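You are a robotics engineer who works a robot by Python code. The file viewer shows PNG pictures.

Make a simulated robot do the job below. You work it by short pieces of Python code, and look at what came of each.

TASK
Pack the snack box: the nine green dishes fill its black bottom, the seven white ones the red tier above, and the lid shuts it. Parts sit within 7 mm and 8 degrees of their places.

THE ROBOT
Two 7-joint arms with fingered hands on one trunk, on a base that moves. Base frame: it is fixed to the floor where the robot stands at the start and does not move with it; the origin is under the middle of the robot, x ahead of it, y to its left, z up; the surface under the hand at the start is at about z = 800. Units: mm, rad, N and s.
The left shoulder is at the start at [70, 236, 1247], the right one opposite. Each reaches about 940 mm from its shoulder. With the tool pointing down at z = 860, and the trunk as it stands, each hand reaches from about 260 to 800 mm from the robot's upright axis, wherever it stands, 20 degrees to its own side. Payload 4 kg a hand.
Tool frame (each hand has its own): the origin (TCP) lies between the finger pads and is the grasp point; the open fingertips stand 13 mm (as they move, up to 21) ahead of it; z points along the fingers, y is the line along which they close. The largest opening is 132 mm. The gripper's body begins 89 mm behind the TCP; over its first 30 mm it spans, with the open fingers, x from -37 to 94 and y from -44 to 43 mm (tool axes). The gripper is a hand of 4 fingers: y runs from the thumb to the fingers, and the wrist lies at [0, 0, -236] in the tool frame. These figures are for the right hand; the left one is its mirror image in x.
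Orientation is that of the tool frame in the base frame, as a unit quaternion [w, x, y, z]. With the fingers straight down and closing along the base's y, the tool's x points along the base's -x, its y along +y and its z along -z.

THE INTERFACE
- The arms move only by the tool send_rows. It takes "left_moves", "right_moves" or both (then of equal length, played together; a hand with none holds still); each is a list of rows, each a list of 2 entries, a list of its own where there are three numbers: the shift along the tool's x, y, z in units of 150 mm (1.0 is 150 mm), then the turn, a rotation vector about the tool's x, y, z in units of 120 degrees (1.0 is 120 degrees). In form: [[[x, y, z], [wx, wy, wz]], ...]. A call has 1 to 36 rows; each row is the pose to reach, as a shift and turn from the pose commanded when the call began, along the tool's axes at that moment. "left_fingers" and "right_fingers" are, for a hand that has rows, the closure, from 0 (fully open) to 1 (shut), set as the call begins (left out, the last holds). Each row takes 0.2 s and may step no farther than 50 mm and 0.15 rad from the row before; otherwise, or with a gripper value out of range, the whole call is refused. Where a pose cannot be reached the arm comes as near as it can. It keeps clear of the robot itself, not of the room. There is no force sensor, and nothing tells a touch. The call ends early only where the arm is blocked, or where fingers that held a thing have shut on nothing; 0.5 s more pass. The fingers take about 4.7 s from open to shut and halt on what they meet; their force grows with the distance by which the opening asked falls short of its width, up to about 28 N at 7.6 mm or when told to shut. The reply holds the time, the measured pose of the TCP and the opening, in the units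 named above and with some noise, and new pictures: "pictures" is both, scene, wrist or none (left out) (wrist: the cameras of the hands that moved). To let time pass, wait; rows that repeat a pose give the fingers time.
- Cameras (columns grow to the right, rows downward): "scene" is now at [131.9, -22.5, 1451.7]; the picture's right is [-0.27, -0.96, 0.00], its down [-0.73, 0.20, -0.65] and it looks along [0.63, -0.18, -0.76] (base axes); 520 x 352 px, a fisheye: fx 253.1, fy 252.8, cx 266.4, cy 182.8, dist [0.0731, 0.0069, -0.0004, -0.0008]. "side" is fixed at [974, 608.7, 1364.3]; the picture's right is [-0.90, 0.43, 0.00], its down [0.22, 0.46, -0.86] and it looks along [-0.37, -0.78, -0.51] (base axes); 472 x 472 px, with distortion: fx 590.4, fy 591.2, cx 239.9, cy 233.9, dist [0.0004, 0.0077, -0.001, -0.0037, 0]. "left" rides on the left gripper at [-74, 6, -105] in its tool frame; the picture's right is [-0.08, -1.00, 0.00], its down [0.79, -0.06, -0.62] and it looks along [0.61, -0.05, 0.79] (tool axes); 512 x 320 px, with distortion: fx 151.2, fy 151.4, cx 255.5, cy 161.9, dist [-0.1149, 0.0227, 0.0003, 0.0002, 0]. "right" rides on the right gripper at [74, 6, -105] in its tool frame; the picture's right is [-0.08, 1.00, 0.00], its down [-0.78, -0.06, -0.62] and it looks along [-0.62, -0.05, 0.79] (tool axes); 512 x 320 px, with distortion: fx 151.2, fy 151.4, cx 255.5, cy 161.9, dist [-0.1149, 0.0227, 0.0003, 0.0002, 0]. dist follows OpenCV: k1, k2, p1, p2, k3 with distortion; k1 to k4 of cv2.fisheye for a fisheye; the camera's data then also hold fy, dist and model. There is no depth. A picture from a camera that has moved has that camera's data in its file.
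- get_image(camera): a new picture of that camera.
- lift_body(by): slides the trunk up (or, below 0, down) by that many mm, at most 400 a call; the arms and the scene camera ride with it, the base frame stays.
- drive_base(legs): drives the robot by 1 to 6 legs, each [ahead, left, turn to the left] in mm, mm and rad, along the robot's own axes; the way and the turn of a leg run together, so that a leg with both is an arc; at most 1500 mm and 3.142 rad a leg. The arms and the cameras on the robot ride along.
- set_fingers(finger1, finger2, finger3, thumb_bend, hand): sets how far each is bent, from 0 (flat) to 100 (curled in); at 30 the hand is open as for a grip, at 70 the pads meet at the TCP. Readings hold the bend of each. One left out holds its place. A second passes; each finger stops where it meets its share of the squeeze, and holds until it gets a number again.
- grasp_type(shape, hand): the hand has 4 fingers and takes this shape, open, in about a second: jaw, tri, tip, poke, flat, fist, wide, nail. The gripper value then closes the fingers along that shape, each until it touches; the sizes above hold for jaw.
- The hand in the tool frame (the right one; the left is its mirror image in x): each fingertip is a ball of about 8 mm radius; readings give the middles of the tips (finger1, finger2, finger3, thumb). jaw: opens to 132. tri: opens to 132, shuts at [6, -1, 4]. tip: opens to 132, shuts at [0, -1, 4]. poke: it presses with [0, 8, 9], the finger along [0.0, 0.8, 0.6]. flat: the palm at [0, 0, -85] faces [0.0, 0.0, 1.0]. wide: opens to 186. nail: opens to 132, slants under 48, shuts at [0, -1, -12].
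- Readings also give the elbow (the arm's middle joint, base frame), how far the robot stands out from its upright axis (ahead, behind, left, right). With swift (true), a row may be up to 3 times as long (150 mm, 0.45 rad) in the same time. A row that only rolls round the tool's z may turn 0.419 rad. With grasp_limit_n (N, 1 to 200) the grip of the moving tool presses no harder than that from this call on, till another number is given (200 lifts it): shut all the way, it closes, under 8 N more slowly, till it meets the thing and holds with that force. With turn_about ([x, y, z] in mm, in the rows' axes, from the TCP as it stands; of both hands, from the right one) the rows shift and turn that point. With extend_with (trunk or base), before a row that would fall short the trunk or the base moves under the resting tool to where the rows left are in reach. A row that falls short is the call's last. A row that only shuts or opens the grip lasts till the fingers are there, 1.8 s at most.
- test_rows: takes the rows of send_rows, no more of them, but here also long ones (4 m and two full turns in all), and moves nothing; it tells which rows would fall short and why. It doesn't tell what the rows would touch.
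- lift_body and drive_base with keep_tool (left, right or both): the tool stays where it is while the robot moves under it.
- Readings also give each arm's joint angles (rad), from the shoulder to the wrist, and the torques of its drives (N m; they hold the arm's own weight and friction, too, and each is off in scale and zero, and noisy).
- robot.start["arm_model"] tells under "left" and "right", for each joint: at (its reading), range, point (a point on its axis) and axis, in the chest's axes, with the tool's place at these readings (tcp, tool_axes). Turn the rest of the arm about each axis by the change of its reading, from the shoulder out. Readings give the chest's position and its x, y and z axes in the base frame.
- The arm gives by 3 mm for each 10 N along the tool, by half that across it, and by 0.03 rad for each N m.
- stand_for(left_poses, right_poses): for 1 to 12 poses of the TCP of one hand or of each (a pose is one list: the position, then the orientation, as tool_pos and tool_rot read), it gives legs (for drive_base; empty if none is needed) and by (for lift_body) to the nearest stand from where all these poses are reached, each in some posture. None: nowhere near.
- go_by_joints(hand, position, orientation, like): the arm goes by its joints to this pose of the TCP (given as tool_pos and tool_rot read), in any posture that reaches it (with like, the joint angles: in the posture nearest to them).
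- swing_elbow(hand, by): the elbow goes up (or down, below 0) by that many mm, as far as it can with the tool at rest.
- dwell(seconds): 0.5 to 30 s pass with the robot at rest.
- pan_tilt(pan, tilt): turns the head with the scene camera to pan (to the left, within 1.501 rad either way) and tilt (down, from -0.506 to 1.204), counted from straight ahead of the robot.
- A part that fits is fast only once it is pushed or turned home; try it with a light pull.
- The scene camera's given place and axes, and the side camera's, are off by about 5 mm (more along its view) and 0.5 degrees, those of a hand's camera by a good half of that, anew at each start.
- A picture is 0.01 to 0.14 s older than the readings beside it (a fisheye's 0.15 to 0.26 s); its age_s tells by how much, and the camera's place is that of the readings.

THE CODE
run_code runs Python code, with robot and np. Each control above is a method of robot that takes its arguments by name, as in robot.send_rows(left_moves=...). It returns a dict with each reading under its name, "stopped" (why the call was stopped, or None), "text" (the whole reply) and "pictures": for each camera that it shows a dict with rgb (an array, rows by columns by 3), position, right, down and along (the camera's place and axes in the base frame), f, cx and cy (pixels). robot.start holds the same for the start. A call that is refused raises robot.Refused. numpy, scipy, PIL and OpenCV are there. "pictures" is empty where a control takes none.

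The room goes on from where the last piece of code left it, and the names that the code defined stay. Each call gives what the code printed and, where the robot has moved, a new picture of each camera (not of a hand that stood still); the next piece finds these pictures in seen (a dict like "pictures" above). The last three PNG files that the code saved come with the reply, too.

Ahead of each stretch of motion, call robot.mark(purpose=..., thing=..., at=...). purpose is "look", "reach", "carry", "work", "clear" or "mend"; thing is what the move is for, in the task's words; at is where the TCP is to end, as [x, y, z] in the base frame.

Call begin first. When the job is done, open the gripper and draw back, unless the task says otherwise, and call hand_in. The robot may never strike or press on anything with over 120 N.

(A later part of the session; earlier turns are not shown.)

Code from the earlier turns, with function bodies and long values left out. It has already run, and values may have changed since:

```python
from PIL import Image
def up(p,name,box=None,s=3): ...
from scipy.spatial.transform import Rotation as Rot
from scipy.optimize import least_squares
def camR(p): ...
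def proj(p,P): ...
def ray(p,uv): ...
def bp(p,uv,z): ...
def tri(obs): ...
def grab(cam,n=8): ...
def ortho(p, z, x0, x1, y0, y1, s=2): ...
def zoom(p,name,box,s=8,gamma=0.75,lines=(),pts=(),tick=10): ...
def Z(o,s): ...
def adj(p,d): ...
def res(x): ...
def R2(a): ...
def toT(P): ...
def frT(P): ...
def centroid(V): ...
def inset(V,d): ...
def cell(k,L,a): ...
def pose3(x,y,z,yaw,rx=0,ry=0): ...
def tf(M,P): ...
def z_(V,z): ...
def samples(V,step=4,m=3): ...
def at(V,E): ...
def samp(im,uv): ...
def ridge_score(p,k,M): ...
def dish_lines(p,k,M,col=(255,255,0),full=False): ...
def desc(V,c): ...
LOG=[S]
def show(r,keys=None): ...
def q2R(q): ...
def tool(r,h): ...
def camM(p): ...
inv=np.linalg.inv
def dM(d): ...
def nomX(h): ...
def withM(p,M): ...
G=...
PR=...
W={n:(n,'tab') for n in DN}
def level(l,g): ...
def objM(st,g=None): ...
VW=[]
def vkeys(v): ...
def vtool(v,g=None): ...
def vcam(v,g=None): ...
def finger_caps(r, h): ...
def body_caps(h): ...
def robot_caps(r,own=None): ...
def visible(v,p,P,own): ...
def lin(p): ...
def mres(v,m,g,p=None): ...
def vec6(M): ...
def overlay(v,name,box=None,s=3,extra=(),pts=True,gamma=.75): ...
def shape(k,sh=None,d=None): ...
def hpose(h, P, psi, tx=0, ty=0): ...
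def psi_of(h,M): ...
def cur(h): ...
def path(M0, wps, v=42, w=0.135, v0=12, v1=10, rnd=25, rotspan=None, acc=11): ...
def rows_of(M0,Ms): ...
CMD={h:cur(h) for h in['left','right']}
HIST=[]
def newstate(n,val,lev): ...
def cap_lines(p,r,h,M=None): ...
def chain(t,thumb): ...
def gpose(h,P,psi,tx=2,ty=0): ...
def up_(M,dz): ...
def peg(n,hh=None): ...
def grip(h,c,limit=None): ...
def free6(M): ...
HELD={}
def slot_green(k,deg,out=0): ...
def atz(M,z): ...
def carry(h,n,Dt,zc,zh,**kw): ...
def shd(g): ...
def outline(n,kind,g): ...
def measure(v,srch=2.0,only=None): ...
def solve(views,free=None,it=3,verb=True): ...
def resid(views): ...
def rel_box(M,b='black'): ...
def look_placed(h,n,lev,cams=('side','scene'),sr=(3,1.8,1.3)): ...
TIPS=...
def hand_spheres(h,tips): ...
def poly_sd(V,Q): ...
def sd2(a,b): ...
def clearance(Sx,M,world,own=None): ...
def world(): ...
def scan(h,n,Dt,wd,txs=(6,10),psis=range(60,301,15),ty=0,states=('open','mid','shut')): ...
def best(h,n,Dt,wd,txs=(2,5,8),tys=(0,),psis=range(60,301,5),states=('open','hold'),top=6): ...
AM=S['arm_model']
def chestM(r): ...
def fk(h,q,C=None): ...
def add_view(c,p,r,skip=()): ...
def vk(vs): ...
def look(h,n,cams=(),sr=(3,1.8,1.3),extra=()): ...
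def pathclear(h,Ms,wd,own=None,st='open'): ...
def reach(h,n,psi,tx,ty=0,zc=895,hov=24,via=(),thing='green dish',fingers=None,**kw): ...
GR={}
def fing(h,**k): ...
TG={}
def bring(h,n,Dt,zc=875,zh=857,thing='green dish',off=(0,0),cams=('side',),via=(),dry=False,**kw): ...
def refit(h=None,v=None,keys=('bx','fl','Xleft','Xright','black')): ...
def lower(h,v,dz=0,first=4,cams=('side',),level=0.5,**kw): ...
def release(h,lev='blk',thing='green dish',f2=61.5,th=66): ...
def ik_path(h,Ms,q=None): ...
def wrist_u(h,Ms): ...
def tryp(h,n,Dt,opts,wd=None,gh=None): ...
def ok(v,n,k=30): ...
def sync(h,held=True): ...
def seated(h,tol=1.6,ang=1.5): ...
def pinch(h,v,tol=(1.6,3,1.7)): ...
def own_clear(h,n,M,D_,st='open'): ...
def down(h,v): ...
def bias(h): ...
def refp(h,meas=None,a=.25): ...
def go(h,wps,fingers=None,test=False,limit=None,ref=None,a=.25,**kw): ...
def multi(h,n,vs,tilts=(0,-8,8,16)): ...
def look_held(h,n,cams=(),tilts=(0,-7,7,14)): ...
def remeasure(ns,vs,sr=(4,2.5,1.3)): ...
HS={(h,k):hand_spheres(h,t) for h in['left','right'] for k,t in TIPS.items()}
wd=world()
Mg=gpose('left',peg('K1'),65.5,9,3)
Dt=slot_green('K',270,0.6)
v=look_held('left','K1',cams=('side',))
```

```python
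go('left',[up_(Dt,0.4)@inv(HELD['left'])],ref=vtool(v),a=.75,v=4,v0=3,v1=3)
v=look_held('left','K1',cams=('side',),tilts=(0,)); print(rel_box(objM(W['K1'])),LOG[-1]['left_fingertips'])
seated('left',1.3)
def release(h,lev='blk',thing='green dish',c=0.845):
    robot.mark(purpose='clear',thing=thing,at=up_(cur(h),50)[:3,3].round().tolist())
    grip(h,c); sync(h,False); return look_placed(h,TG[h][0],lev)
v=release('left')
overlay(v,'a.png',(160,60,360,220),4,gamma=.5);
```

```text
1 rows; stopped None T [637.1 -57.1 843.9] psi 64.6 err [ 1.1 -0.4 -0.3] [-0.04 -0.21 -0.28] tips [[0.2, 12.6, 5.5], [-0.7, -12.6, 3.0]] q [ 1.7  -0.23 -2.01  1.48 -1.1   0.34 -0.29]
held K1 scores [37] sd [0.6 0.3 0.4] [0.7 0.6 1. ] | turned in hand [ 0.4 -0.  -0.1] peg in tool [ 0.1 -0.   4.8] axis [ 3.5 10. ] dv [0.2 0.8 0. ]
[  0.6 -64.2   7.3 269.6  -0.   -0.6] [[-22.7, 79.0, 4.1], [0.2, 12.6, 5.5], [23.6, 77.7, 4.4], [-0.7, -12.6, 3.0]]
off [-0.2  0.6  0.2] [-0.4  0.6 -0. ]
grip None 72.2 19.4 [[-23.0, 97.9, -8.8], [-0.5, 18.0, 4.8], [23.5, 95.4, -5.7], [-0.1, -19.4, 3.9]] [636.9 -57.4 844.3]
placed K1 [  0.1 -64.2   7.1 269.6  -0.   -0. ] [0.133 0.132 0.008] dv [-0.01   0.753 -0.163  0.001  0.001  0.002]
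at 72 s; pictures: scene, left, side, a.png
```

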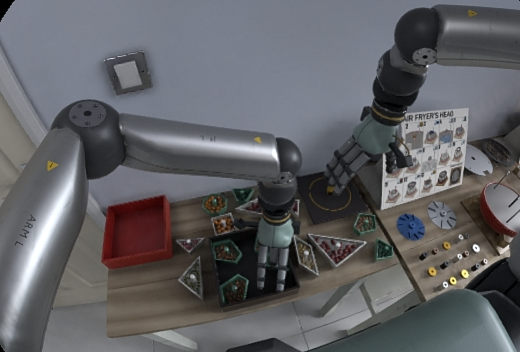

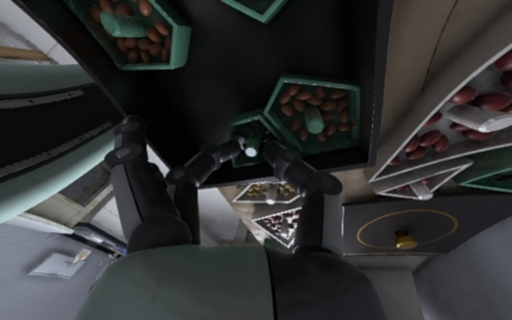

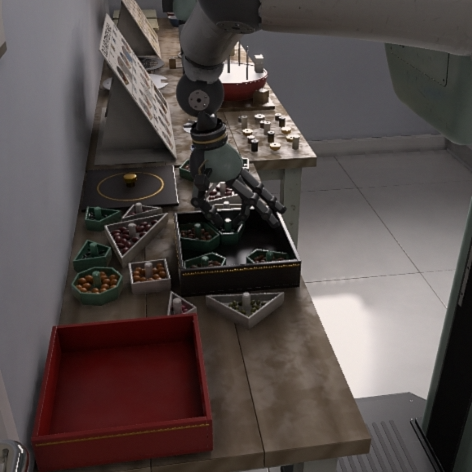

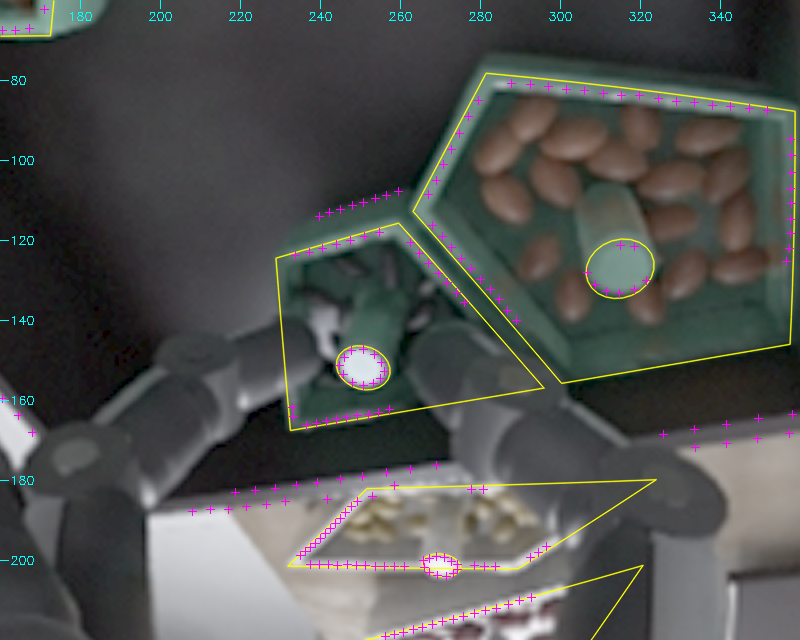

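```python
TIPS['open']=[[23,101,-10],[0,18.3,5],[-23,101,-10],[0,-19.8,3.6]]; TIPS['shut']=[[23,78,4.4],[0,12.5,5.4],[-23,78,4.4],[0,-12.5,3]]; TIPS['hold']=[[23,86,1],[0,12.5,5.4],[-23,86,1],[0,-12.5,3]]
HS={(h,k):hand_spheres(h,t) for h in['left','right'] for k,t in TIPS.items()}; GP=np.array([0.2,0.2,4.2]); GH=31.
def sync(h,held=True): pass
def go2(wl,wr,kl={},kr={},fl=None,fr=None,test=False,limit=None,paths=None):
    M0={h:refp(h) for h in('left','right')}; Ms=paths or {'left':path(M0['left'],wl,**kl),'right':path(M0['right'],wr,**kr)}
    n=max(len(m) for m in Ms.values())
    for h,w_,k_ in(('left',wl,kl),('right',wr,kr)):
        f=1.
        while len(Ms[h])<n:
            f*=.985; k2={'v':42,'w':.135,'acc':11,**k_}; k2={**k2,'v':k2['v']*f,'w':k2['w']*f,'acc':k2['acc']*f}; Ms[h]=path(M0[h],w_,**k2)
    ar={h+'_moves':rows_of(M0[h],Ms[h]) for h in Ms}; t=robot.test_rows(**ar)['text']; print(n,t.split('\n')[0])
    if test: return Ms
    assert t.startswith('every row')
    if fl is not None: ar['left_fingers']=fl
    if fr is not None: ar['right_fingers']=fr
    if limit: ar['grasp_limit_n']=limit
    r=robot.send_rows(**ar); LOG.append(r)
    for h in Ms:
        CMD[h]=CMD[h]@inv(M0[h])@Ms[h][-1]; M=cur(h); HIST.append((h,CMD[h].copy(),M))
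        print(h,'stopped',r['stopped'],'T',toT(M[:3,3]).round(1),'err',(M[:3,3]-Ms[h][-1][:3,3]).round(1),r[h+'_grip_width'],np.round(r[h+'_joint angles'],2))
    assert r['stopped'] is None, r['text']
    return r
GR['right']=('P4',201,4,0); Mg=gpose('right',peg('P4'),201,4,0)
wl=[atz(cur('left'),905),hpose('left',frT([785,400,935]),180)]; wr=[atz(Mg,900),up_(Mg,24)]
Ms=go2(wl,wr,test=True); print([pathclear(h,Ms[h],world()) for h in Ms])
robot.mark(purpose='reach',thing='green dish',at=Mg[:3,3].round().tolist())
r=robot.grasp_type(shape='tip',hand='right'); LOG.append(r)
go2(wl,wr,fr=0.835)
v=look('right','P4',cams=('side','scene'),sr=(4,2.5,1.3)); refit(); print(tf(inv(vtool(v)),peg('P4')),G['v%d'%v['i']])
overlay(v,'a.png',(100,20,400,240),3.5,gamma=.55,extra=cap_lines(vcam(v),LOG[-1],'right',vtool(v)));
```

```text
20 every row is in reach
[(6.7, 'K1:11'), (13.6, 'P4:11')]
20 every row is in reach
left stopped None T [784.1 398.8 932.9] err [-1.2 -0.9 -2.1] 19.4 [ 1.92  0.87 -2.08  1.71 -1.31  0.19  0.8 ]
right stopped None T [ 668.7 -344.8  858.5] err [ 1.7  2.1 -0.9] 21.9 [-0.8   2.14  0.22  1.98 -0.8   0.18  0.39]
look P4 pts 60 moved [ 0.  -0.3] -0.5 peg in tool [ 1.7 -1.6 27.3] dv [ 0.179 -2.018 -0.163 -0.002  0.001 -0.001]
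  bx [96.396  6.033 49.954  4.221] [0.05 0.02 0.05 0.06]
  fl [6.989 6.893] [0.03 0.16]
  Xleft [ 4.059  1.575 -3.145 -0.001 -0.003 -0.003] [0.15 0.22 0.24 0.   0.   0.  ]
  Xright [-0.71  -2.193 -4.44   0.003  0.     0.005] [0.49 0.52 0.47 0.   0.   0.  ]
  black [ 609.595 -178.874   -0.296] [0.13 0.13 0.  ]
[ 1.877 -2.463 27.402] [ 0.117 -1.085 -0.188 -0.001  0.001 -0.   ]
at 78 s; pictures: scene, right, left, side, a.png
```

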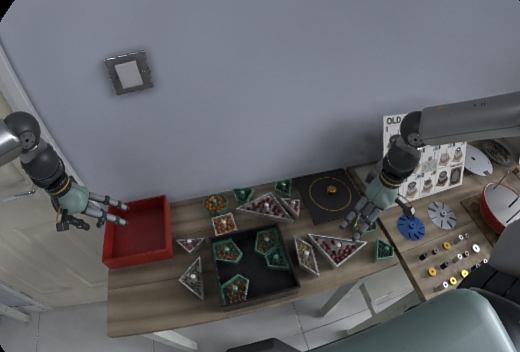

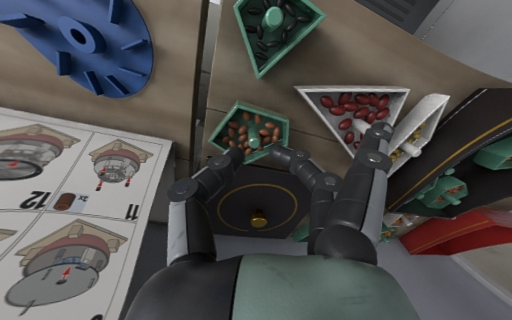

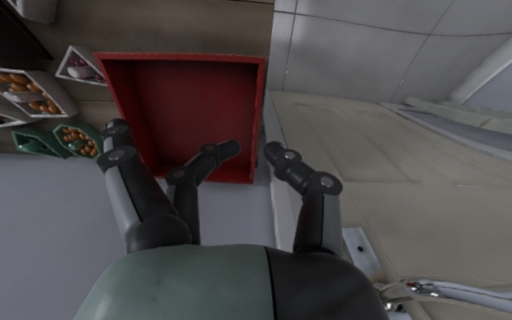

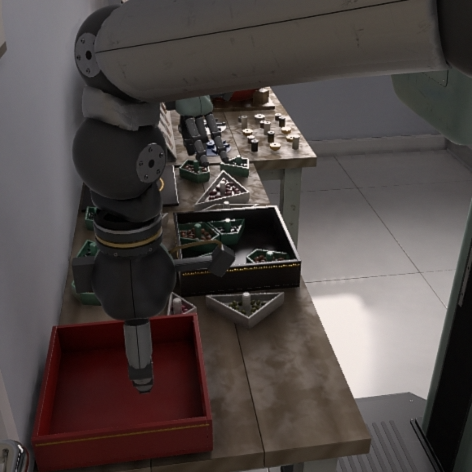

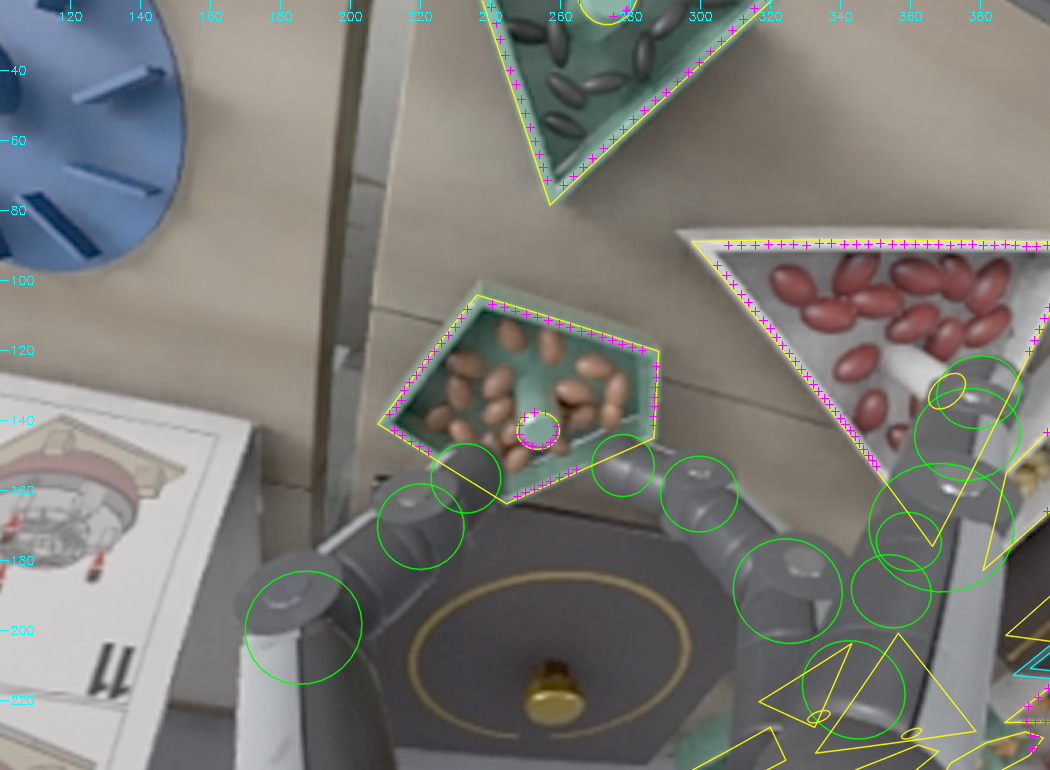

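```python
def allclear(h,M,n): return [clearance(HS[h,k],M,world(),n) for k in('open','hold','shut')]
print(allclear('right',gpose('right',peg('P4'),201,4,0),'P4'))
assert min(allclear('right',gpose('right',peg('P4'),201,4,0),'P4'))[0]>1.5
def pinch(h,v,tol=(1.7,3,1.8),c=0.95,limit=15):
    n=GR[h][0]; e=tf(inv(vtool(v)),peg(n))-GP
    assert (np.abs(e)<tol).all(), e
    HELD[h]=inv(vtool(v))@objM(W[n]); r=grip(h,c,limit)
    return look_held(h,n,tilts=(0,))
v=down('right',v); v=pinch('right',v)
overlay(v,'b.png',(150,60,350,200),4,gamma=.55);
```

```text
[(21.3, 'table:11'), (9.6, 'B2:2'), (5.6, 'B2:2')]
clear (21.3, 'table:11') own rim (np.float64(10.1), 11)
4 rows; stopped None T [ 668.7 -349.1  837.3] psi 201.0 err [ 0.5 -1.8  1.5] [ 0.03 -0.37  0.  ] tips [[-0.2, 19.7, 5.0], [0.1, -20.9, 3.6]] q [-0.86  2.13  0.22  1.95 -0.75  0.16  0.37]
look P4 pts 58 moved [ 0.1 -0.4] -0.4 peg in tool [0.3 1.8 6.3] dv [ 0.206 -0.35   0.01  -0.001  0.003 -0.002]
Traceback (most recent call last):
  File "code56", line 10, in <module>
    v=down('right',v); v=pinch('right',v)
                         ~~~~~^^^^^^^^^^^
  File "code56", line 7, in pinch
    assert (np.abs(e)<tol).all(), e
           ~~~~~~~~~~~~~~~~~~~^^
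AssertionError: [0.099 1.578 2.082]
at 79 s; pictures: scene, right, side
```

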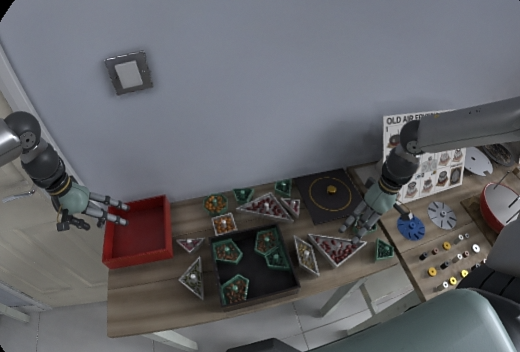

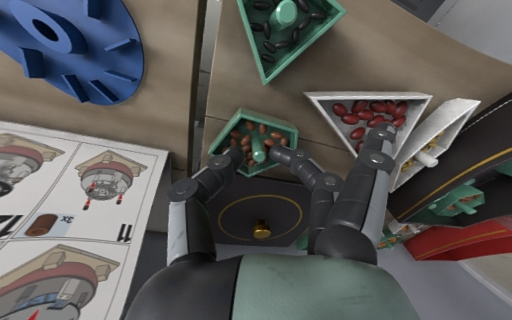

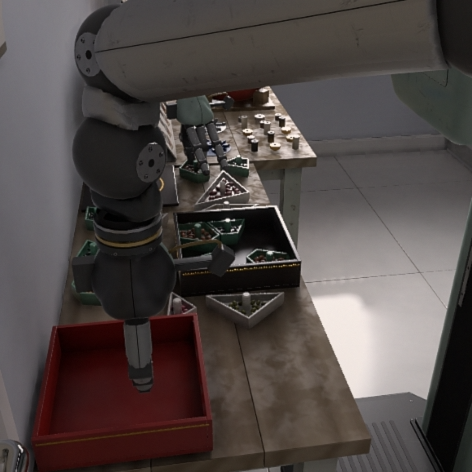

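```python
def down(h,v):
    n,psi,tx,ty=GR[h]; Mg=gpose(h,peg(n),psi,tx,ty); print('clear',allclear(h,Mg,n),'own rim',own_clear(h,n,Mg,objM(W[n])))
    go(h,[up_(Mg,13),up_(Mg,-.3)],ref=vtool(v),v=12,v0=8,v1=5,rnd=6); return look(h,n)
def pinch(h,v,tol=(1.5,2.5,1.6),c=0.95,limit=15):
    n=GR[h][0]; e=tf(inv(vtool(v)),peg(n))-GP
    assert (np.abs(e)<[2.6,3.5,3.2]).all(), e
    if (np.abs(e)<tol).all(): HELD[h]=inv(vtool(v))@objM(W[n]); grip(h,c,limit)
    else:
        Mg=vtool(v)@dM(np.r_[e*.85,0,0,0]); HELD[h]=inv(Mg)@objM(W[n]); r=go(h,[Mg],ref=vtool(v),a=.85,fingers=c,limit=limit); print(r[h+'_grip_width'],r[h+'_fingertips'])
    return look_held(h,n,tilts=(0,))
v=pinch('right',v)
overlay(v,'b.png',(150,60,350,200),4,gamma=.55);
assert 7<LOG[-1]['right_grip_width']<12
v=bring('right','P4',slot_green('P',225,0.5),off=(-1,0)); print(LOG[-1]['right_fingertips'],LOG[-1]['right_grip_width'])
overlay(v,'a.png',(60,0,440,250),3,gamma=.5);
```

```text
1 rows; stopped None T [ 666.5 -347.   834.3] psi 201.0 err [-1.1  1.6 -1.3] [-0.04 -0.17 -0.11] tips [[0.5, 13.1, 4.3], [-0.1, -14.8, 3.2]] q [-0.86  2.13  0.22  1.96 -0.75  0.15  0.37]
12.9 [[22.6, 100.1, -9.3], [0.5, 13.1, 4.3], [-23.3, 100.6, -9.1], [-0.1, -14.8, 3.2]]
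held P4 scores [38] sd [0.5 0.4 0.6] [0.5 0.7 0.6] | turned in hand [-0.7  1.6  0.7] peg in tool [ 0.4 -0.7  2.9] axis [-0.9  2.5] dv [-0.3 -0.6 -1.2]
Traceback (most recent call last):
  File "code57", line 14, in <module>
    assert 7<LOG[-1]['right_grip_width']<12
           ^^^^^^^^^^^^^^^^^^^^^^^^^^^^^^^^
AssertionError
at 80 s; pictures: scene, right, side, b.png
```

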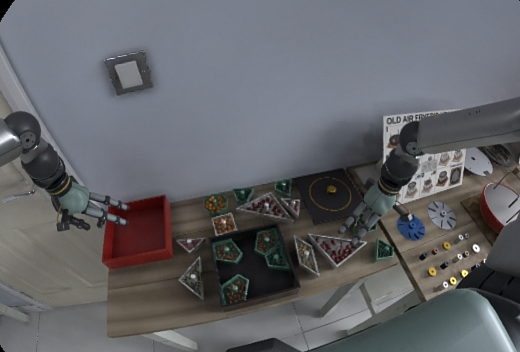

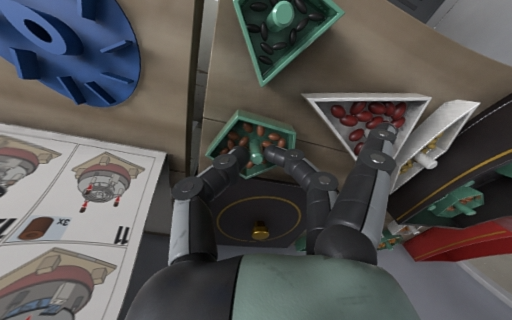

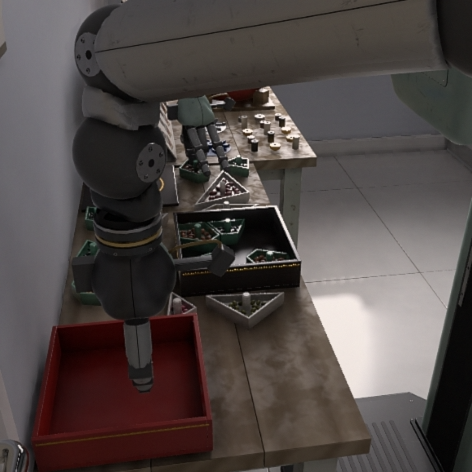

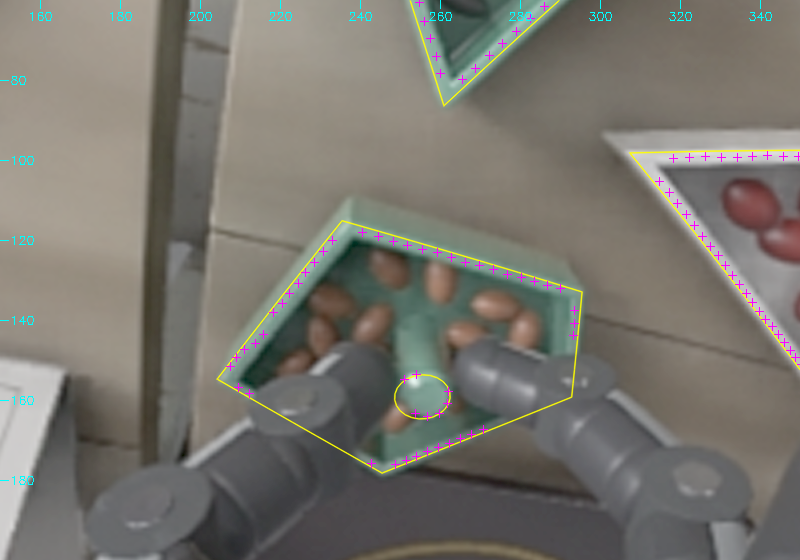

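```python
grip('right',0.95,15); v=look_held('right','P4',tilts=(0,))
assert 7<LOG[-1]['right_grip_width']<11.5
v=bring('right','P4',slot_green('P',225,0.5),off=(-1,0)); print(LOG[-1]['right_fingertips'],LOG[-1]['right_grip_width'])
overlay(v,'a.png',(60,0,440,250),3,gamma=.5);
```

```text
grip None 80.9 11.1 [[23.1, 90.5, -2.7], [-0.5, 9.8, 4.3], [-23.6, 90.6, -2.8], [0.2, -12.9, 3.1]] [ 666.6 -347.1  834. ]
held P4 scores [36] sd [0.5 0.4 0.6] [0.6 0.8 0.6] | turned in hand [-0.  -0.   0.3] peg in tool [ 0.3 -0.8  2.5] axis [-1.   2.5] dv [-0.3 -0.7 -1.1]
path (13.8, 'B2:2') (7.4, 'black:0') right hand would fall short: row 14, 15, 16 (row 14: joint 1, 2 at its end (1 is at the shoulder); short by 21.0 mm and 0.07 rad; another posture of the arm reaches the last pose; with extend_with the robot looks for a place from which the rows are in reach) at place (5.8, 'black:10')
Traceback (most recent call last):
  File "code58", line 4, in <module>
    v=bring('right','P4',slot_green('P',225,0.5),off=(-1,0)); print(LOG[-1]['right_fingertips'],LOG[-1]['right_grip_width'])
  File "code33", line 11, in bring
    assert t.startswith('every row') and c[0]>0.5 and c2[0]>1
           ^^^^^^^^^^^^^^^^^^^^^^^^^^^^^^^^^^^^^^^^^^^^^^^^^^
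AssertionError
at 81 s; pictures: scene, side
```

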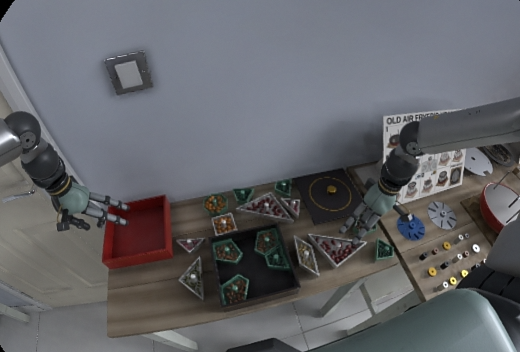

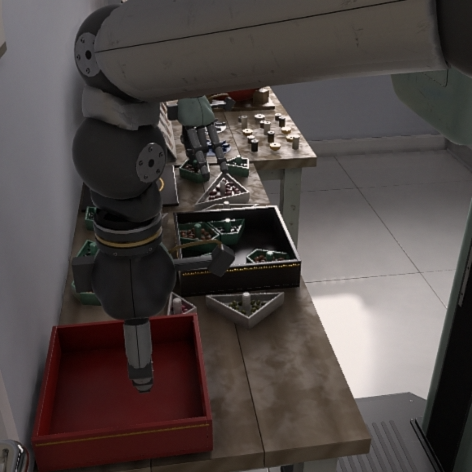

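```python
def ikq(h,M,q0,wq=2.0):
    lim=np.array(AM[h]['range'])
    def f(q):
        F=fk(h,q)[0]; return np.r_[M[:3,3]-F[:3,3],300*Rot.from_matrix(M[:3,:3]@F[:3,:3].T).as_rotvec(),wq*(q-q0)]
    s=least_squares(f,np.clip(q0,lim[:,0]+.06,lim[:,1]-.06),bounds=(lim[:,0]+.05,lim[:,1]-.05)); return s.x,np.linalg.norm(s.fun[:6])
h='right'; M0=cur(h)
for A,B in [((667,-347,930),(600,-200,930)),((620,-350,930),(590,-200,930)),((570,-350,930),(580,-200,930)),((540,-350,930),(570,-200,930)),((520,-380,930),(560,-230,930)),((570,-330,930),(580,-100,930))]:
    MA=hpose(h,frT(A),190,4); qa=ik_path(h,path(M0,[atz(M0,900),MA]))[-1]
    for like in ([2.0,0.8,-2.2,2.3,-1.15,0,0.5],[1.7,0.8,-1.9,2.3,-1.25,0,0.5]):
        MB=hpose(h,frT(B),170,4); qb,e=ikq(h,MB,np.array(like))
        T=[fk(h,qa+(qb-qa)*s)[0] for s in np.linspace(0,1,9)]
        print(A,B,qa.round(2),qb.round(2),round(e,1)); print('    ',[tuple(toT(t[:3,3]).round().astype(int).tolist()) for t in T[1:-1]],'tilt',max(np.degrees(np.arccos(-t[2,2])) for t in T).round())
```

```text
(667, -347, 930) (600, -200, 930) [-0.55  2.1   0.19  2.03 -0.96  0.28  0.56] [ 2.1   1.12 -2.21  2.44 -1.23  0.04  1.43] 0.0
     [(634, -380, 934), (609, -369, 920), (600, -325, 903), (600, -265, 894), (601, -208, 896), (599, -172, 904), (597, -168, 914)] tilt 24.0
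(667, -347, 930) (600, -200, 930) [-0.55  2.1   0.19  2.03 -0.96  0.28  0.56] [ 1.82  1.18 -1.87  2.43 -1.39  0.02  1.42] 0.0
     [(635, -379, 935), (609, -374, 925), (595, -342, 910), (591, -293, 900), (593, -243, 898), (594, -205, 904), (595, -188, 915)] tilt 20.0
(620, -350, 930) (590, -200, 930) [-0.33  1.99  0.02  2.17 -1.04  0.21  0.54] [ 1.79  1.2  -1.83  2.46 -1.4   0.01  1.43] 1.1
     [(599, -355, 926), (585, -337, 916), (579, -304, 906), (579, -263, 901), (581, -225, 903), (582, -199, 908), (585, -189, 917)] tilt 18.0
(620, -350, 930) (590, -200, 930) [-0.33  1.99  0.02  2.17 -1.04  0.21  0.54] [ 1.76  1.2  -1.8   2.46 -1.42  0.01  1.43] 1.1
     [(599, -355, 926), (585, -338, 916), (579, -305, 907), (578, -265, 902), (580, -228, 903), (582, -201, 908), (585, -190, 917)] tilt 18.0
(570, -350, 930) (580, -200, 930) [ 0.01  1.95 -0.3   2.31 -1.08  0.15  0.53] [ 1.76  1.21 -1.8   2.46 -1.42  0.02  1.42] 8.6
     [(561, -336, 921), (558, -310, 911), (559, -278, 905), (563, -245, 903), (568, -217, 905), (572, -198, 910), (578, -192, 917)] tilt 17.0
(570, -350, 930) (580, -200, 930) [ 0.01  1.95 -0.3   2.31 -1.08  0.15  0.53] [ 1.76  1.21 -1.8   2.46 -1.42  0.02  1.42] 8.6
     [(561, -336, 921), (558, -310, 911), (559, -278, 905), (563, -245, 903), (568, -217, 905), (572, -198, 910), (578, -192, 917)] tilt 17.0
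(540, -350, 930) (570, -200, 930) [ 0.16  2.   -0.5   2.39 -1.02  0.14  0.52] [ 1.75  1.21 -1.8   2.46 -1.42  0.03  1.42] 16.0
     [(536, -331, 919), (538, -303, 910), (542, -272, 904), (549, -241, 902), (555, -215, 903), (562, -199, 908), (571, -194, 915)] tilt 17.0
(540, -350, 930) (570, -200, 930) [ 0.16  2.   -0.5   2.39 -1.02  0.14  0.52] [ 1.75  1.21 -1.8   2.46 -1.42  0.03  1.42] 16.0
     [(536, -331, 919), (538, -303, 910), (542, -272, 904), (549, -241, 902), (555, -215, 903), (562, -199, 908), (571, -194, 915)] tilt 17.0
(520, -380, 930) (560, -230, 930) [ 0.27  2.09 -0.69  2.37 -0.93  0.16  0.41] [ 1.84  1.33 -1.9   2.46 -1.42  0.04  1.29] 17.4
     [(517, -358, 918), (519, -330, 907), (525, -298, 900), (533, -268, 898), (542, -244, 899), (551, -229, 905), (561, -225, 913)] tilt 17.0
(520, -380, 930) (560, -230, 930) [ 0.27  2.09 -0.69  2.37 -0.93  0.16  0.41] [ 1.84  1.33 -1.9   2.46 -1.42  0.04  1.29] 17.4
     [(517, -358, 918), (519, -330, 907), (525, -298, 900), (533, -268, 898), (542, -244, 899), (551, -229, 905), (561, -225, 913)] tilt 17.0
(570, -330, 930) (580, -100, 930) [-0.07  1.93 -0.19  2.35 -1.09  0.14  0.6 ] [ 1.67  0.83 -1.7   2.46 -1.42 -0.    1.8 ] 9.0
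     [(564, -305, 916), (564, -263, 905), (568, -213, 900), (572, -163, 901), (573, -121, 907), (573, -94, 914), (575, -86, 920)] tilt 24.0
(570, -330, 930) (580, -100, 930) [-0.07  1.93 -0.19  2.35 -1.09  0.14  0.6 ] [ 1.67  0.83 -1.7   2.46 -1.42 -0.    1.8 ] 9.0
     [(564, -305, 916), (564, -263, 905), (568, -213, 900), (572, -163, 901), (573, -121, 907), (573, -94, 914), (575, -86, 920)] tilt 24.0
at 81 s; pictures: none, as the robot has not moved
```

```python
Dt=slot_green('P',225,0.5)
robot.mark(purpose='carry',thing='green dish',at=(Dt@inv(HELD[h]))[:3,3].round().tolist())
MA=hpose(h,frT([635,-345,945]),190,4); go(h,[atz(cur(h),895),MA],v=34,v0=9,v1=12)
MB=hpose(h,frT([605,-225,935]),170,4); qb,e=ikq(h,MB,np.array([1.7,1.1,-1.85,2.4,-1.3,0,1.3])); print(qb,e)
def Q(M): q=Rot.from_matrix(M[:3,:3]).as_quat(); return [q[3],q[0],q[1],q[2]]
r=robot.go_by_joints(hand=h,position=MB[:3,3].tolist(),orientation=Q(MB),like=qb.tolist()); LOG.append(r); show(r,['right','stop','clock'])
CMD[h]=MB.copy(); HIST=[x for x in HIST if x[0]!=h]+[(h,MB.copy(),cur(h))]; print(cur(h)[:3,3]-MB[:3,3])
v=look_held(h,'P4'); overlay(v,'a.png',(100,20,400,240),3,gamma=.55);
```

```text
6 rows; stopped None T [ 633.8 -344.4  946.3] psi 190.1 err [-1.   0.9  1.3] [ 0.36 -0.13  0.11] tips [[-0.5, 9.8, 4.3], [0.2, -12.9, 3.1]] q [-0.34  2.02  0.08  2.16 -1.05  0.26  0.57]
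[ 1.832  1.252 -1.86   2.401 -1.416  0.042  1.316] 0.005889936188900994
Traceback (most recent call last):
  File "code60", line 7, in <module>
    r=robot.go_by_joints(hand=h,position=MB[:3,3].tolist(),orientation=Q(MB),like=qb.tolist()); LOG.append(r); show(r,['right','stop','clock'])
Refused: it found no way there; nothing moved
at 83 s; pictures: scene, right, side
```

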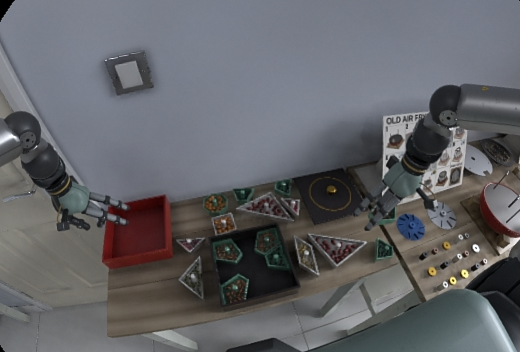

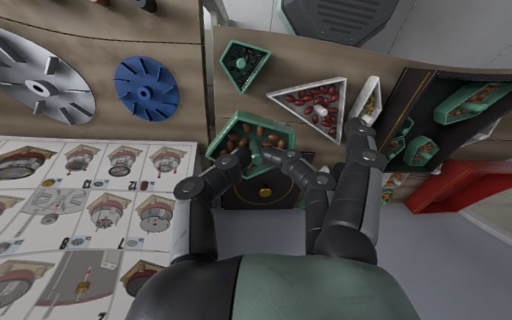

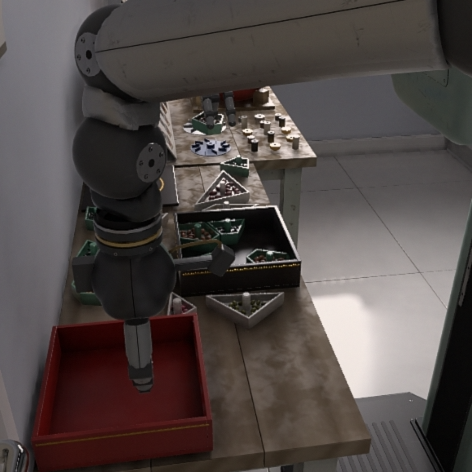

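```python
qa=np.array(LOG[-1]['right_joint angles']); cand=[]
for B in [(635,-345,945),(635,-345,925),(620,-300,925),(600,-345,925),(620,-250,920),(620,-200,920),(630,-120,925),(600,-80,915),(640,-200,945)]:
    for q1,q3 in [(1.3,-1.5),(1.8,-1.95),(2.2,-2.35)]:
        MB=hpose(h,frT(B),175,4); qb,e=ikq(h,MB,np.array([q1,1.2,q3,2.3,-1.25,0.1,1.1]))
        T=[fk(h,qa+(qb-qa)*s)[0] for s in np.linspace(0,1,11)]
        tl=max(np.degrees(np.arccos(np.clip(t[:3,2]@T[0][:3,2],-1,1))) for t in T); P=toT([t[:3,3] for t in T])
        print(B,qb.round(2),round(e,1),'tilt',round(tl),'minz',P[:,2].min().round(),'minv',P[:,1].min().round(),'maxu',P[:,0].max().round()); cand.append((B,qb,MB))
```

```text
(635, -345, 945) [ 2.4   1.41 -2.44  2.12 -1.42  0.13  0.76] 0.1 tilt 13 minz 910.0 minv -391.0 maxu 635.0
(635, -345, 945) [ 2.4   1.41 -2.44  2.12 -1.42  0.13  0.76] 0.1 tilt 13 minz 910.0 minv -391.0 maxu 635.0
(635, -345, 945) [ 2.4   1.41 -2.44  2.12 -1.42  0.13  0.76] 0.0 tilt 13 minz 910.0 minv -391.0 maxu 635.0
(635, -345, 925) [ 2.13  1.43 -2.21  2.11 -1.42  0.07  0.74] 0.1 tilt 10 minz 903.0 minv -395.0 maxu 635.0
(635, -345, 925) [ 2.13  1.43 -2.21  2.11 -1.42  0.07  0.74] 0.0 tilt 10 minz 903.0 minv -395.0 maxu 635.0
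(635, -345, 925) [ 2.27  1.42 -2.37  2.11 -1.38  0.08  0.74] 0.0 tilt 12 minz 899.0 minv -392.0 maxu 635.0
(620, -300, 925) [ 1.97  1.4  -2.04  2.24 -1.42  0.05  0.91] 0.1 tilt 10 minz 906.0 minv -380.0 maxu 631.0
(620, -300, 925) [ 1.97  1.4  -2.04  2.24 -1.42  0.05  0.91] 0.0 tilt 10 minz 906.0 minv -380.0 maxu 631.0
(620, -300, 925) [ 2.26  1.36 -2.37  2.24 -1.34  0.07  0.92] 0.0 tilt 13 minz 900.0 minv -378.0 maxu 631.0
(600, -345, 925) [-0.19  1.86 -0.05  2.24 -1.16  0.13  0.79] 0.2 tilt 1 minz 925.0 minv -347.0 maxu 631.0
(600, -345, 925) [ 2.43  1.48 -2.52  2.2  -1.42  0.05  0.77] 9.7 tilt 10 minz 900.0 minv -396.0 maxu 631.0
(600, -345, 925) [ 2.43  1.48 -2.52  2.2  -1.42  0.05  0.77] 9.7 tilt 10 minz 900.0 minv -396.0 maxu 631.0
(620, -250, 920) [ 1.75  1.29 -1.82  2.3  -1.42  0.02  1.09] 0.0 tilt 11 minz 901.0 minv -366.0 maxu 631.0
(620, -250, 920) [ 1.86  1.28 -1.95  2.31 -1.38  0.02  1.1 ] 0.0 tilt 12 minz 900.0 minv -366.0 maxu 631.0
(620, -250, 920) [ 2.19  1.21 -2.35  2.31 -1.23  0.05  1.11] 0.0 tilt 18 minz 895.0 minv -362.0 maxu 631.0
(620, -200, 920) [ 1.68  1.15 -1.75  2.35 -1.42 -0.    1.28] 0.0 tilt 14 minz 899.0 minv -356.0 maxu 631.0
(620, -200, 920) [ 1.84  1.13 -1.94  2.35 -1.34  0.01  1.28] 0.0 tilt 16 minz 897.0 minv -356.0 maxu 631.0
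(620, -200, 920) [ 2.12  1.06 -2.3   2.36 -1.16  0.04  1.3 ] 0.0 tilt 22 minz 896.0 minv -354.0 maxu 631.0
(630, -120, 925) [ 1.66  0.89 -1.7   2.33 -1.42 -0.    1.52] 0.0 tilt 20 minz 896.0 minv -350.0 maxu 631.0
(630, -120, 925) [ 1.81  0.86 -1.89  2.33 -1.3   0.02  1.54] 0.0 tilt 23 minz 898.0 minv -348.0 maxu 631.0
(630, -120, 925) [ 2.03  0.79 -2.17  2.34 -1.1   0.06  1.56] 0.0 tilt 28 minz 901.0 minv -345.0 maxu 631.0
(600, -80, 915) [ 1.62  0.76 -1.69  2.4  -1.42 -0.06  1.72] 0.0 tilt 22 minz 890.0 minv -345.0 maxu 631.0
(600, -80, 915) [ 1.77  0.74 -1.88  2.4  -1.28 -0.04  1.73] 0.0 tilt 25 minz 894.0 minv -343.0 maxu 631.0
(600, -80, 915) [ 1.98  0.67 -2.12  2.41 -1.08 -0.01  1.74] 0.0 tilt 30 minz 899.0 minv -343.0 maxu 631.0
(640, -200, 945) [ 1.81  1.12 -1.81  2.3  -1.42  0.08  1.26] 0.0 tilt 17 minz 911.0 minv -356.0 maxu 640.0
(640, -200, 945) [ 1.89  1.11 -1.91  2.3  -1.37  0.09  1.27] 0.0 tilt 18 minz 911.0 minv -356.0 maxu 640.0
(640, -200, 945) [ 2.17  1.03 -2.26  2.31 -1.19  0.13  1.29] 0.0 tilt 23 minz 908.0 minv -354.0 maxu 640.0
at 83 s; pictures: none, as the robot has not moved
```

```python
done=False
for B,q1,q3 in [((630,-200,925),1.92,-2.02),((625,-260,922),2.0,-2.1),((660,-200,945),2.0,-2.05),((660,-130,940),1.9,-1.95)]:
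    MB=hpose(h,frT(B),172,4); qb,e=ikq(h,MB,np.array([q1,1.15,q3,2.3,-1.3,0.05,1.25]))
    try:
        r=robot.go_by_joints(hand=h,position=MB[:3,3].tolist(),orientation=Q(MB),like=qb.tolist()); done=True; break
    except robot.Refused as ex: print(B,qb.round(2),ex)
if done:
    LOG.append(r); show(r,['right','stop','clock']); print(B,qb)
    CMD[h]=MB.copy(); HIST=[x for x in HIST if x[0]!=h]+[(h,MB.copy(),cur(h))]; print(cur(h)[:3,3]-MB[:3,3])
    v=look_held(h,'P4'); overlay(v,'a.png',(100,20,400,240),3,gamma=.55);
```

```text
(630, -200, 925) [ 1.92  1.11 -2.01  2.33 -1.3   0.04  1.33] it found no way there; nothing moved
stopped None
clock 87.8
right_tool_pos [521.8, -431.3, 922.0]
right_tool_rot [0.009, 0.216, 0.976, 0.035]
right_grip_width 10.9
right_shape tip
right_bend [22.0, 69.0, 23.0, 67.0]
right_fingertips [[23.1, 81.9, 3.5], [-0.5, 9.8, 4.3], [-23.2, 82.8, 3.1], [0.2, -12.9, 3.1]]
right_joint angles [1.932, 1.299, -2.021, 2.299, -1.365, 0.03, 1.121]
right_joint torques [11.6, -3.54, 9.01, 0.61, 0.06, 0.05, 0.0]
right_elbow [271.9, -599.2, 1276.7]
(625, -260, 922) [ 2.014  1.279 -2.124  2.285 -1.332  0.042  1.114]
[0.126 0.072 0.   ]
held P4 scores [34, 36, 36, 28] sd [0.5 0.5 0.5] [0.6 1.1 0.9] | turned in hand [1.1 0.8 0.8] peg in tool [-0.3 -1.4  3.5] axis [0.2 1.7] dv [-0.   0.5  0.8]
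at 88 s; pictures: scene, right, side, a.png
```

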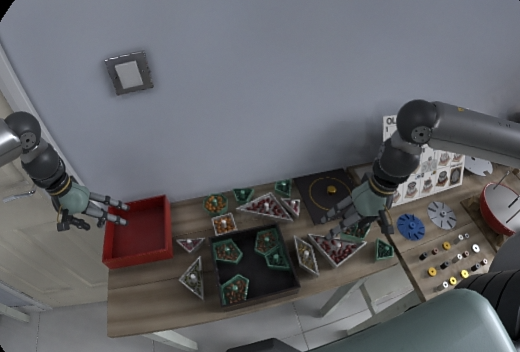

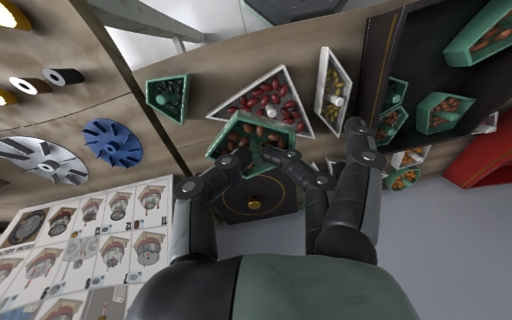

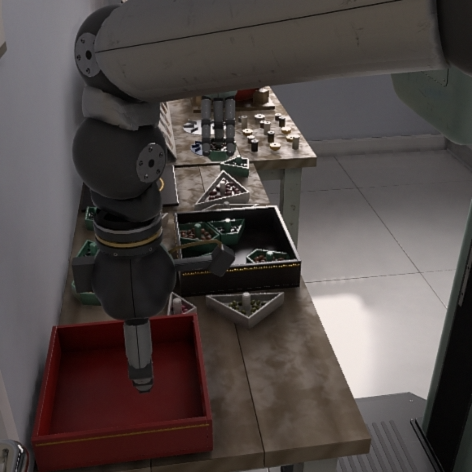

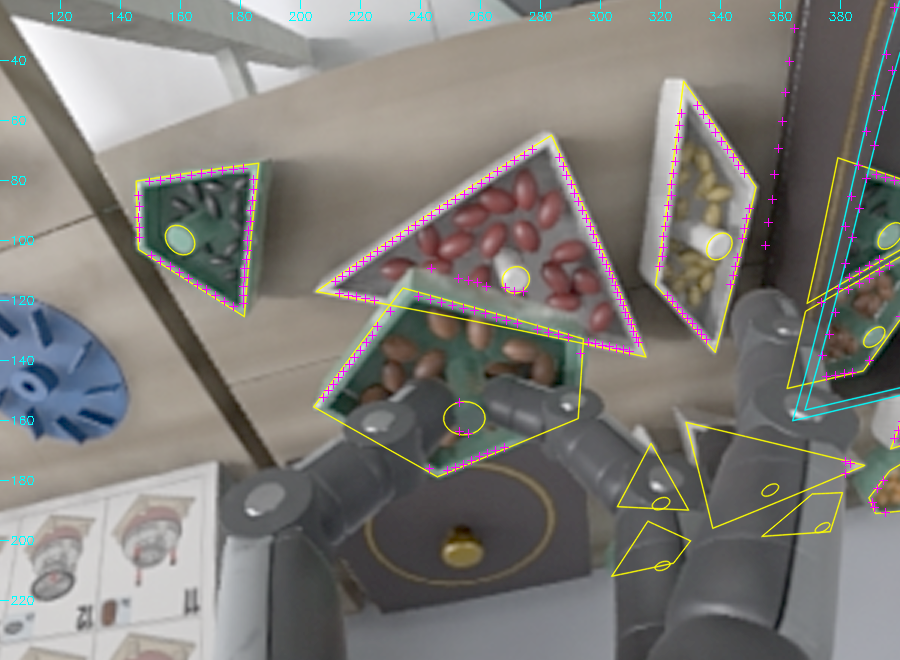

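```python
v=bring(h,'P4',slot_green('P',225,0.5),off=(-1,0),zc=880)
overlay(v,'a.png',(60,0,440,250),3,gamma=.5); refit(h,v)
```

```text
path (38.6, 'black:11') (7.4, 'black:0') every row is in reach at place (6.7, 'black:10')
11 rows; stopped None T [583.1 -46.  890.8] psi 134.2 err [ 0.6 -0.8 -0.7] [-0.06  0.36 -0.13] tips [[-0.5, 9.8, 4.3], [0.2, -12.9, 3.1]] q [ 1.75  0.53 -1.94  2.4  -1.25 -0.12  2.62]
held P4 scores [46, 45, 48, 48] sd [0.4 0.2 0.4] [0.5 0.5 0.8] | turned in hand [ 0.2 -4.3 -2.1] peg in tool [-1.2 -0.3  3.6] axis [0.3 6. ] dv [-0.1 -0.2  0.9]
in box [-53.4 -56.1  55.3 222.8  -3.1   3.4] want [-54.4 -54.4   7.  225.   -0.   -0. ]
  bx [96.378  6.013 49.992  4.227] [0.04 0.02 0.05 0.06]
  fl [7.012 6.954] [0.03 0.15]
  Xleft [ 4.048  1.592 -3.171 -0.001 -0.003 -0.002] [0.15 0.21 0.23 0.   0.   0.  ]
  Xright [-0.96  -1.911 -4.394  0.004  0.001  0.005] [0.31 0.34 0.33 0.   0.   0.  ]
  black [ 609.594 -178.849   -0.296] [0.12 0.12 0.  ]
  in box [-53.4 -56.1  55.3 222.8  -3.1   3.4] dv [-0.041 -0.078  0.828  0.     0.002  0.   ]
at 91 s; pictures: scene, right, side, a.png
```

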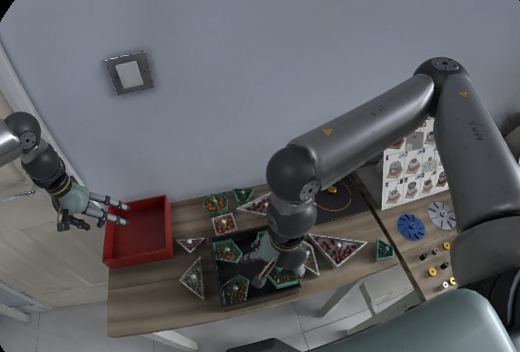

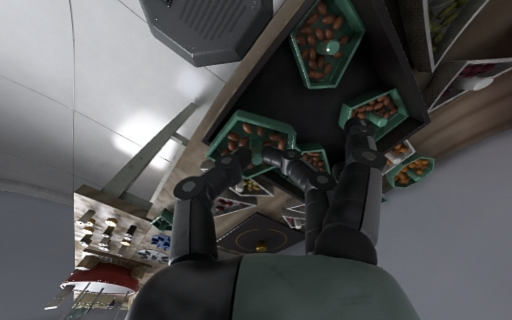

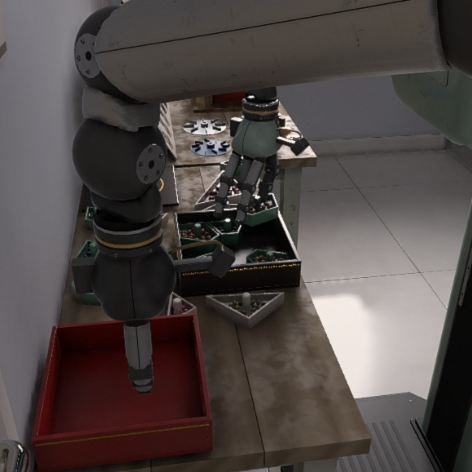

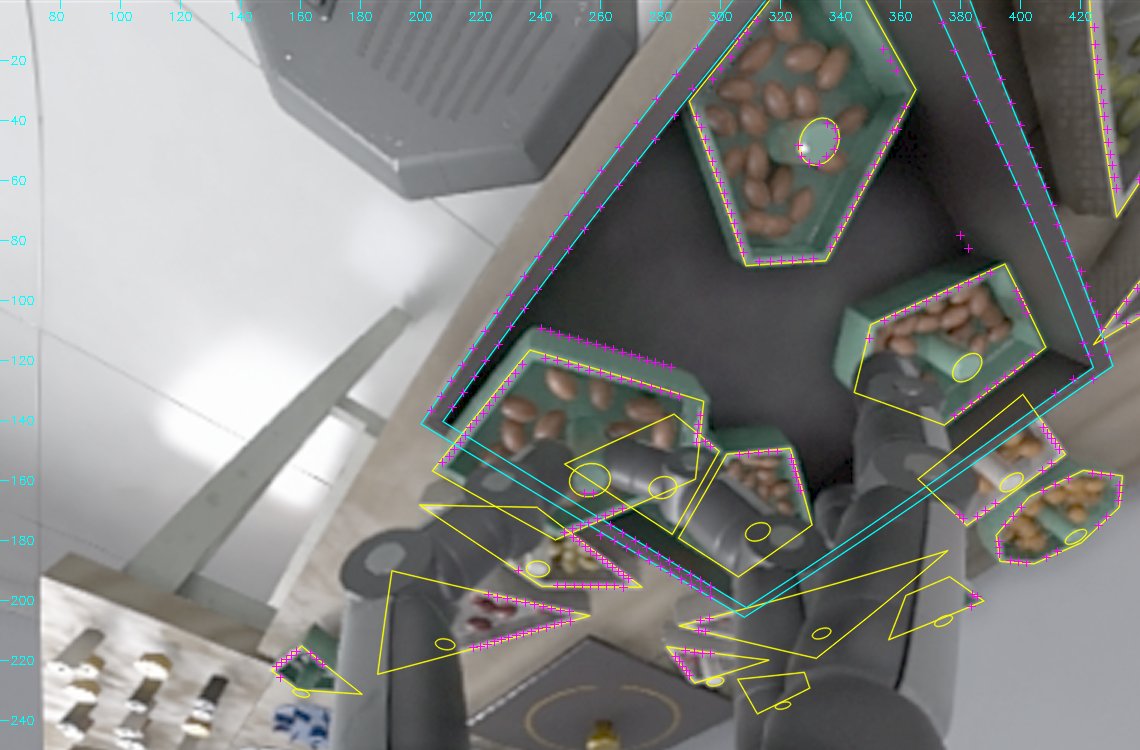

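```python
vs=[a for a in VW if a['c']=='right' and a['W']['P4'][1]=='free']
row1=[zoom(a['p'],None,(195,100,305,190),5,gamma=.7,tick=20) for a in vs[-3:]]
def only_overlay(a,n,box,s):
    p=vcam(a); return zoom(p,None,box,s,gamma=.7,tick=20,lines=dish_lines(p,n[0],objM(a['W'][n]),full=True),pts=np.concatenate([m['u'] for m in a['ms'] if m['n']==n]+[np.zeros((0,2))]))
row2=[only_overlay(a,'P4',(195,100,305,190),5) for a in vs[-3:]]
Image.fromarray(np.vstack([np.hstack(row1),np.hstack(row2)])).save('a.png')
Image.fromarray(only_overlay(VW[-1],'P4',(220,170,300,240),10)).save('b.png')
```

```text
at 91 s; pictures: a.png, b.png
```

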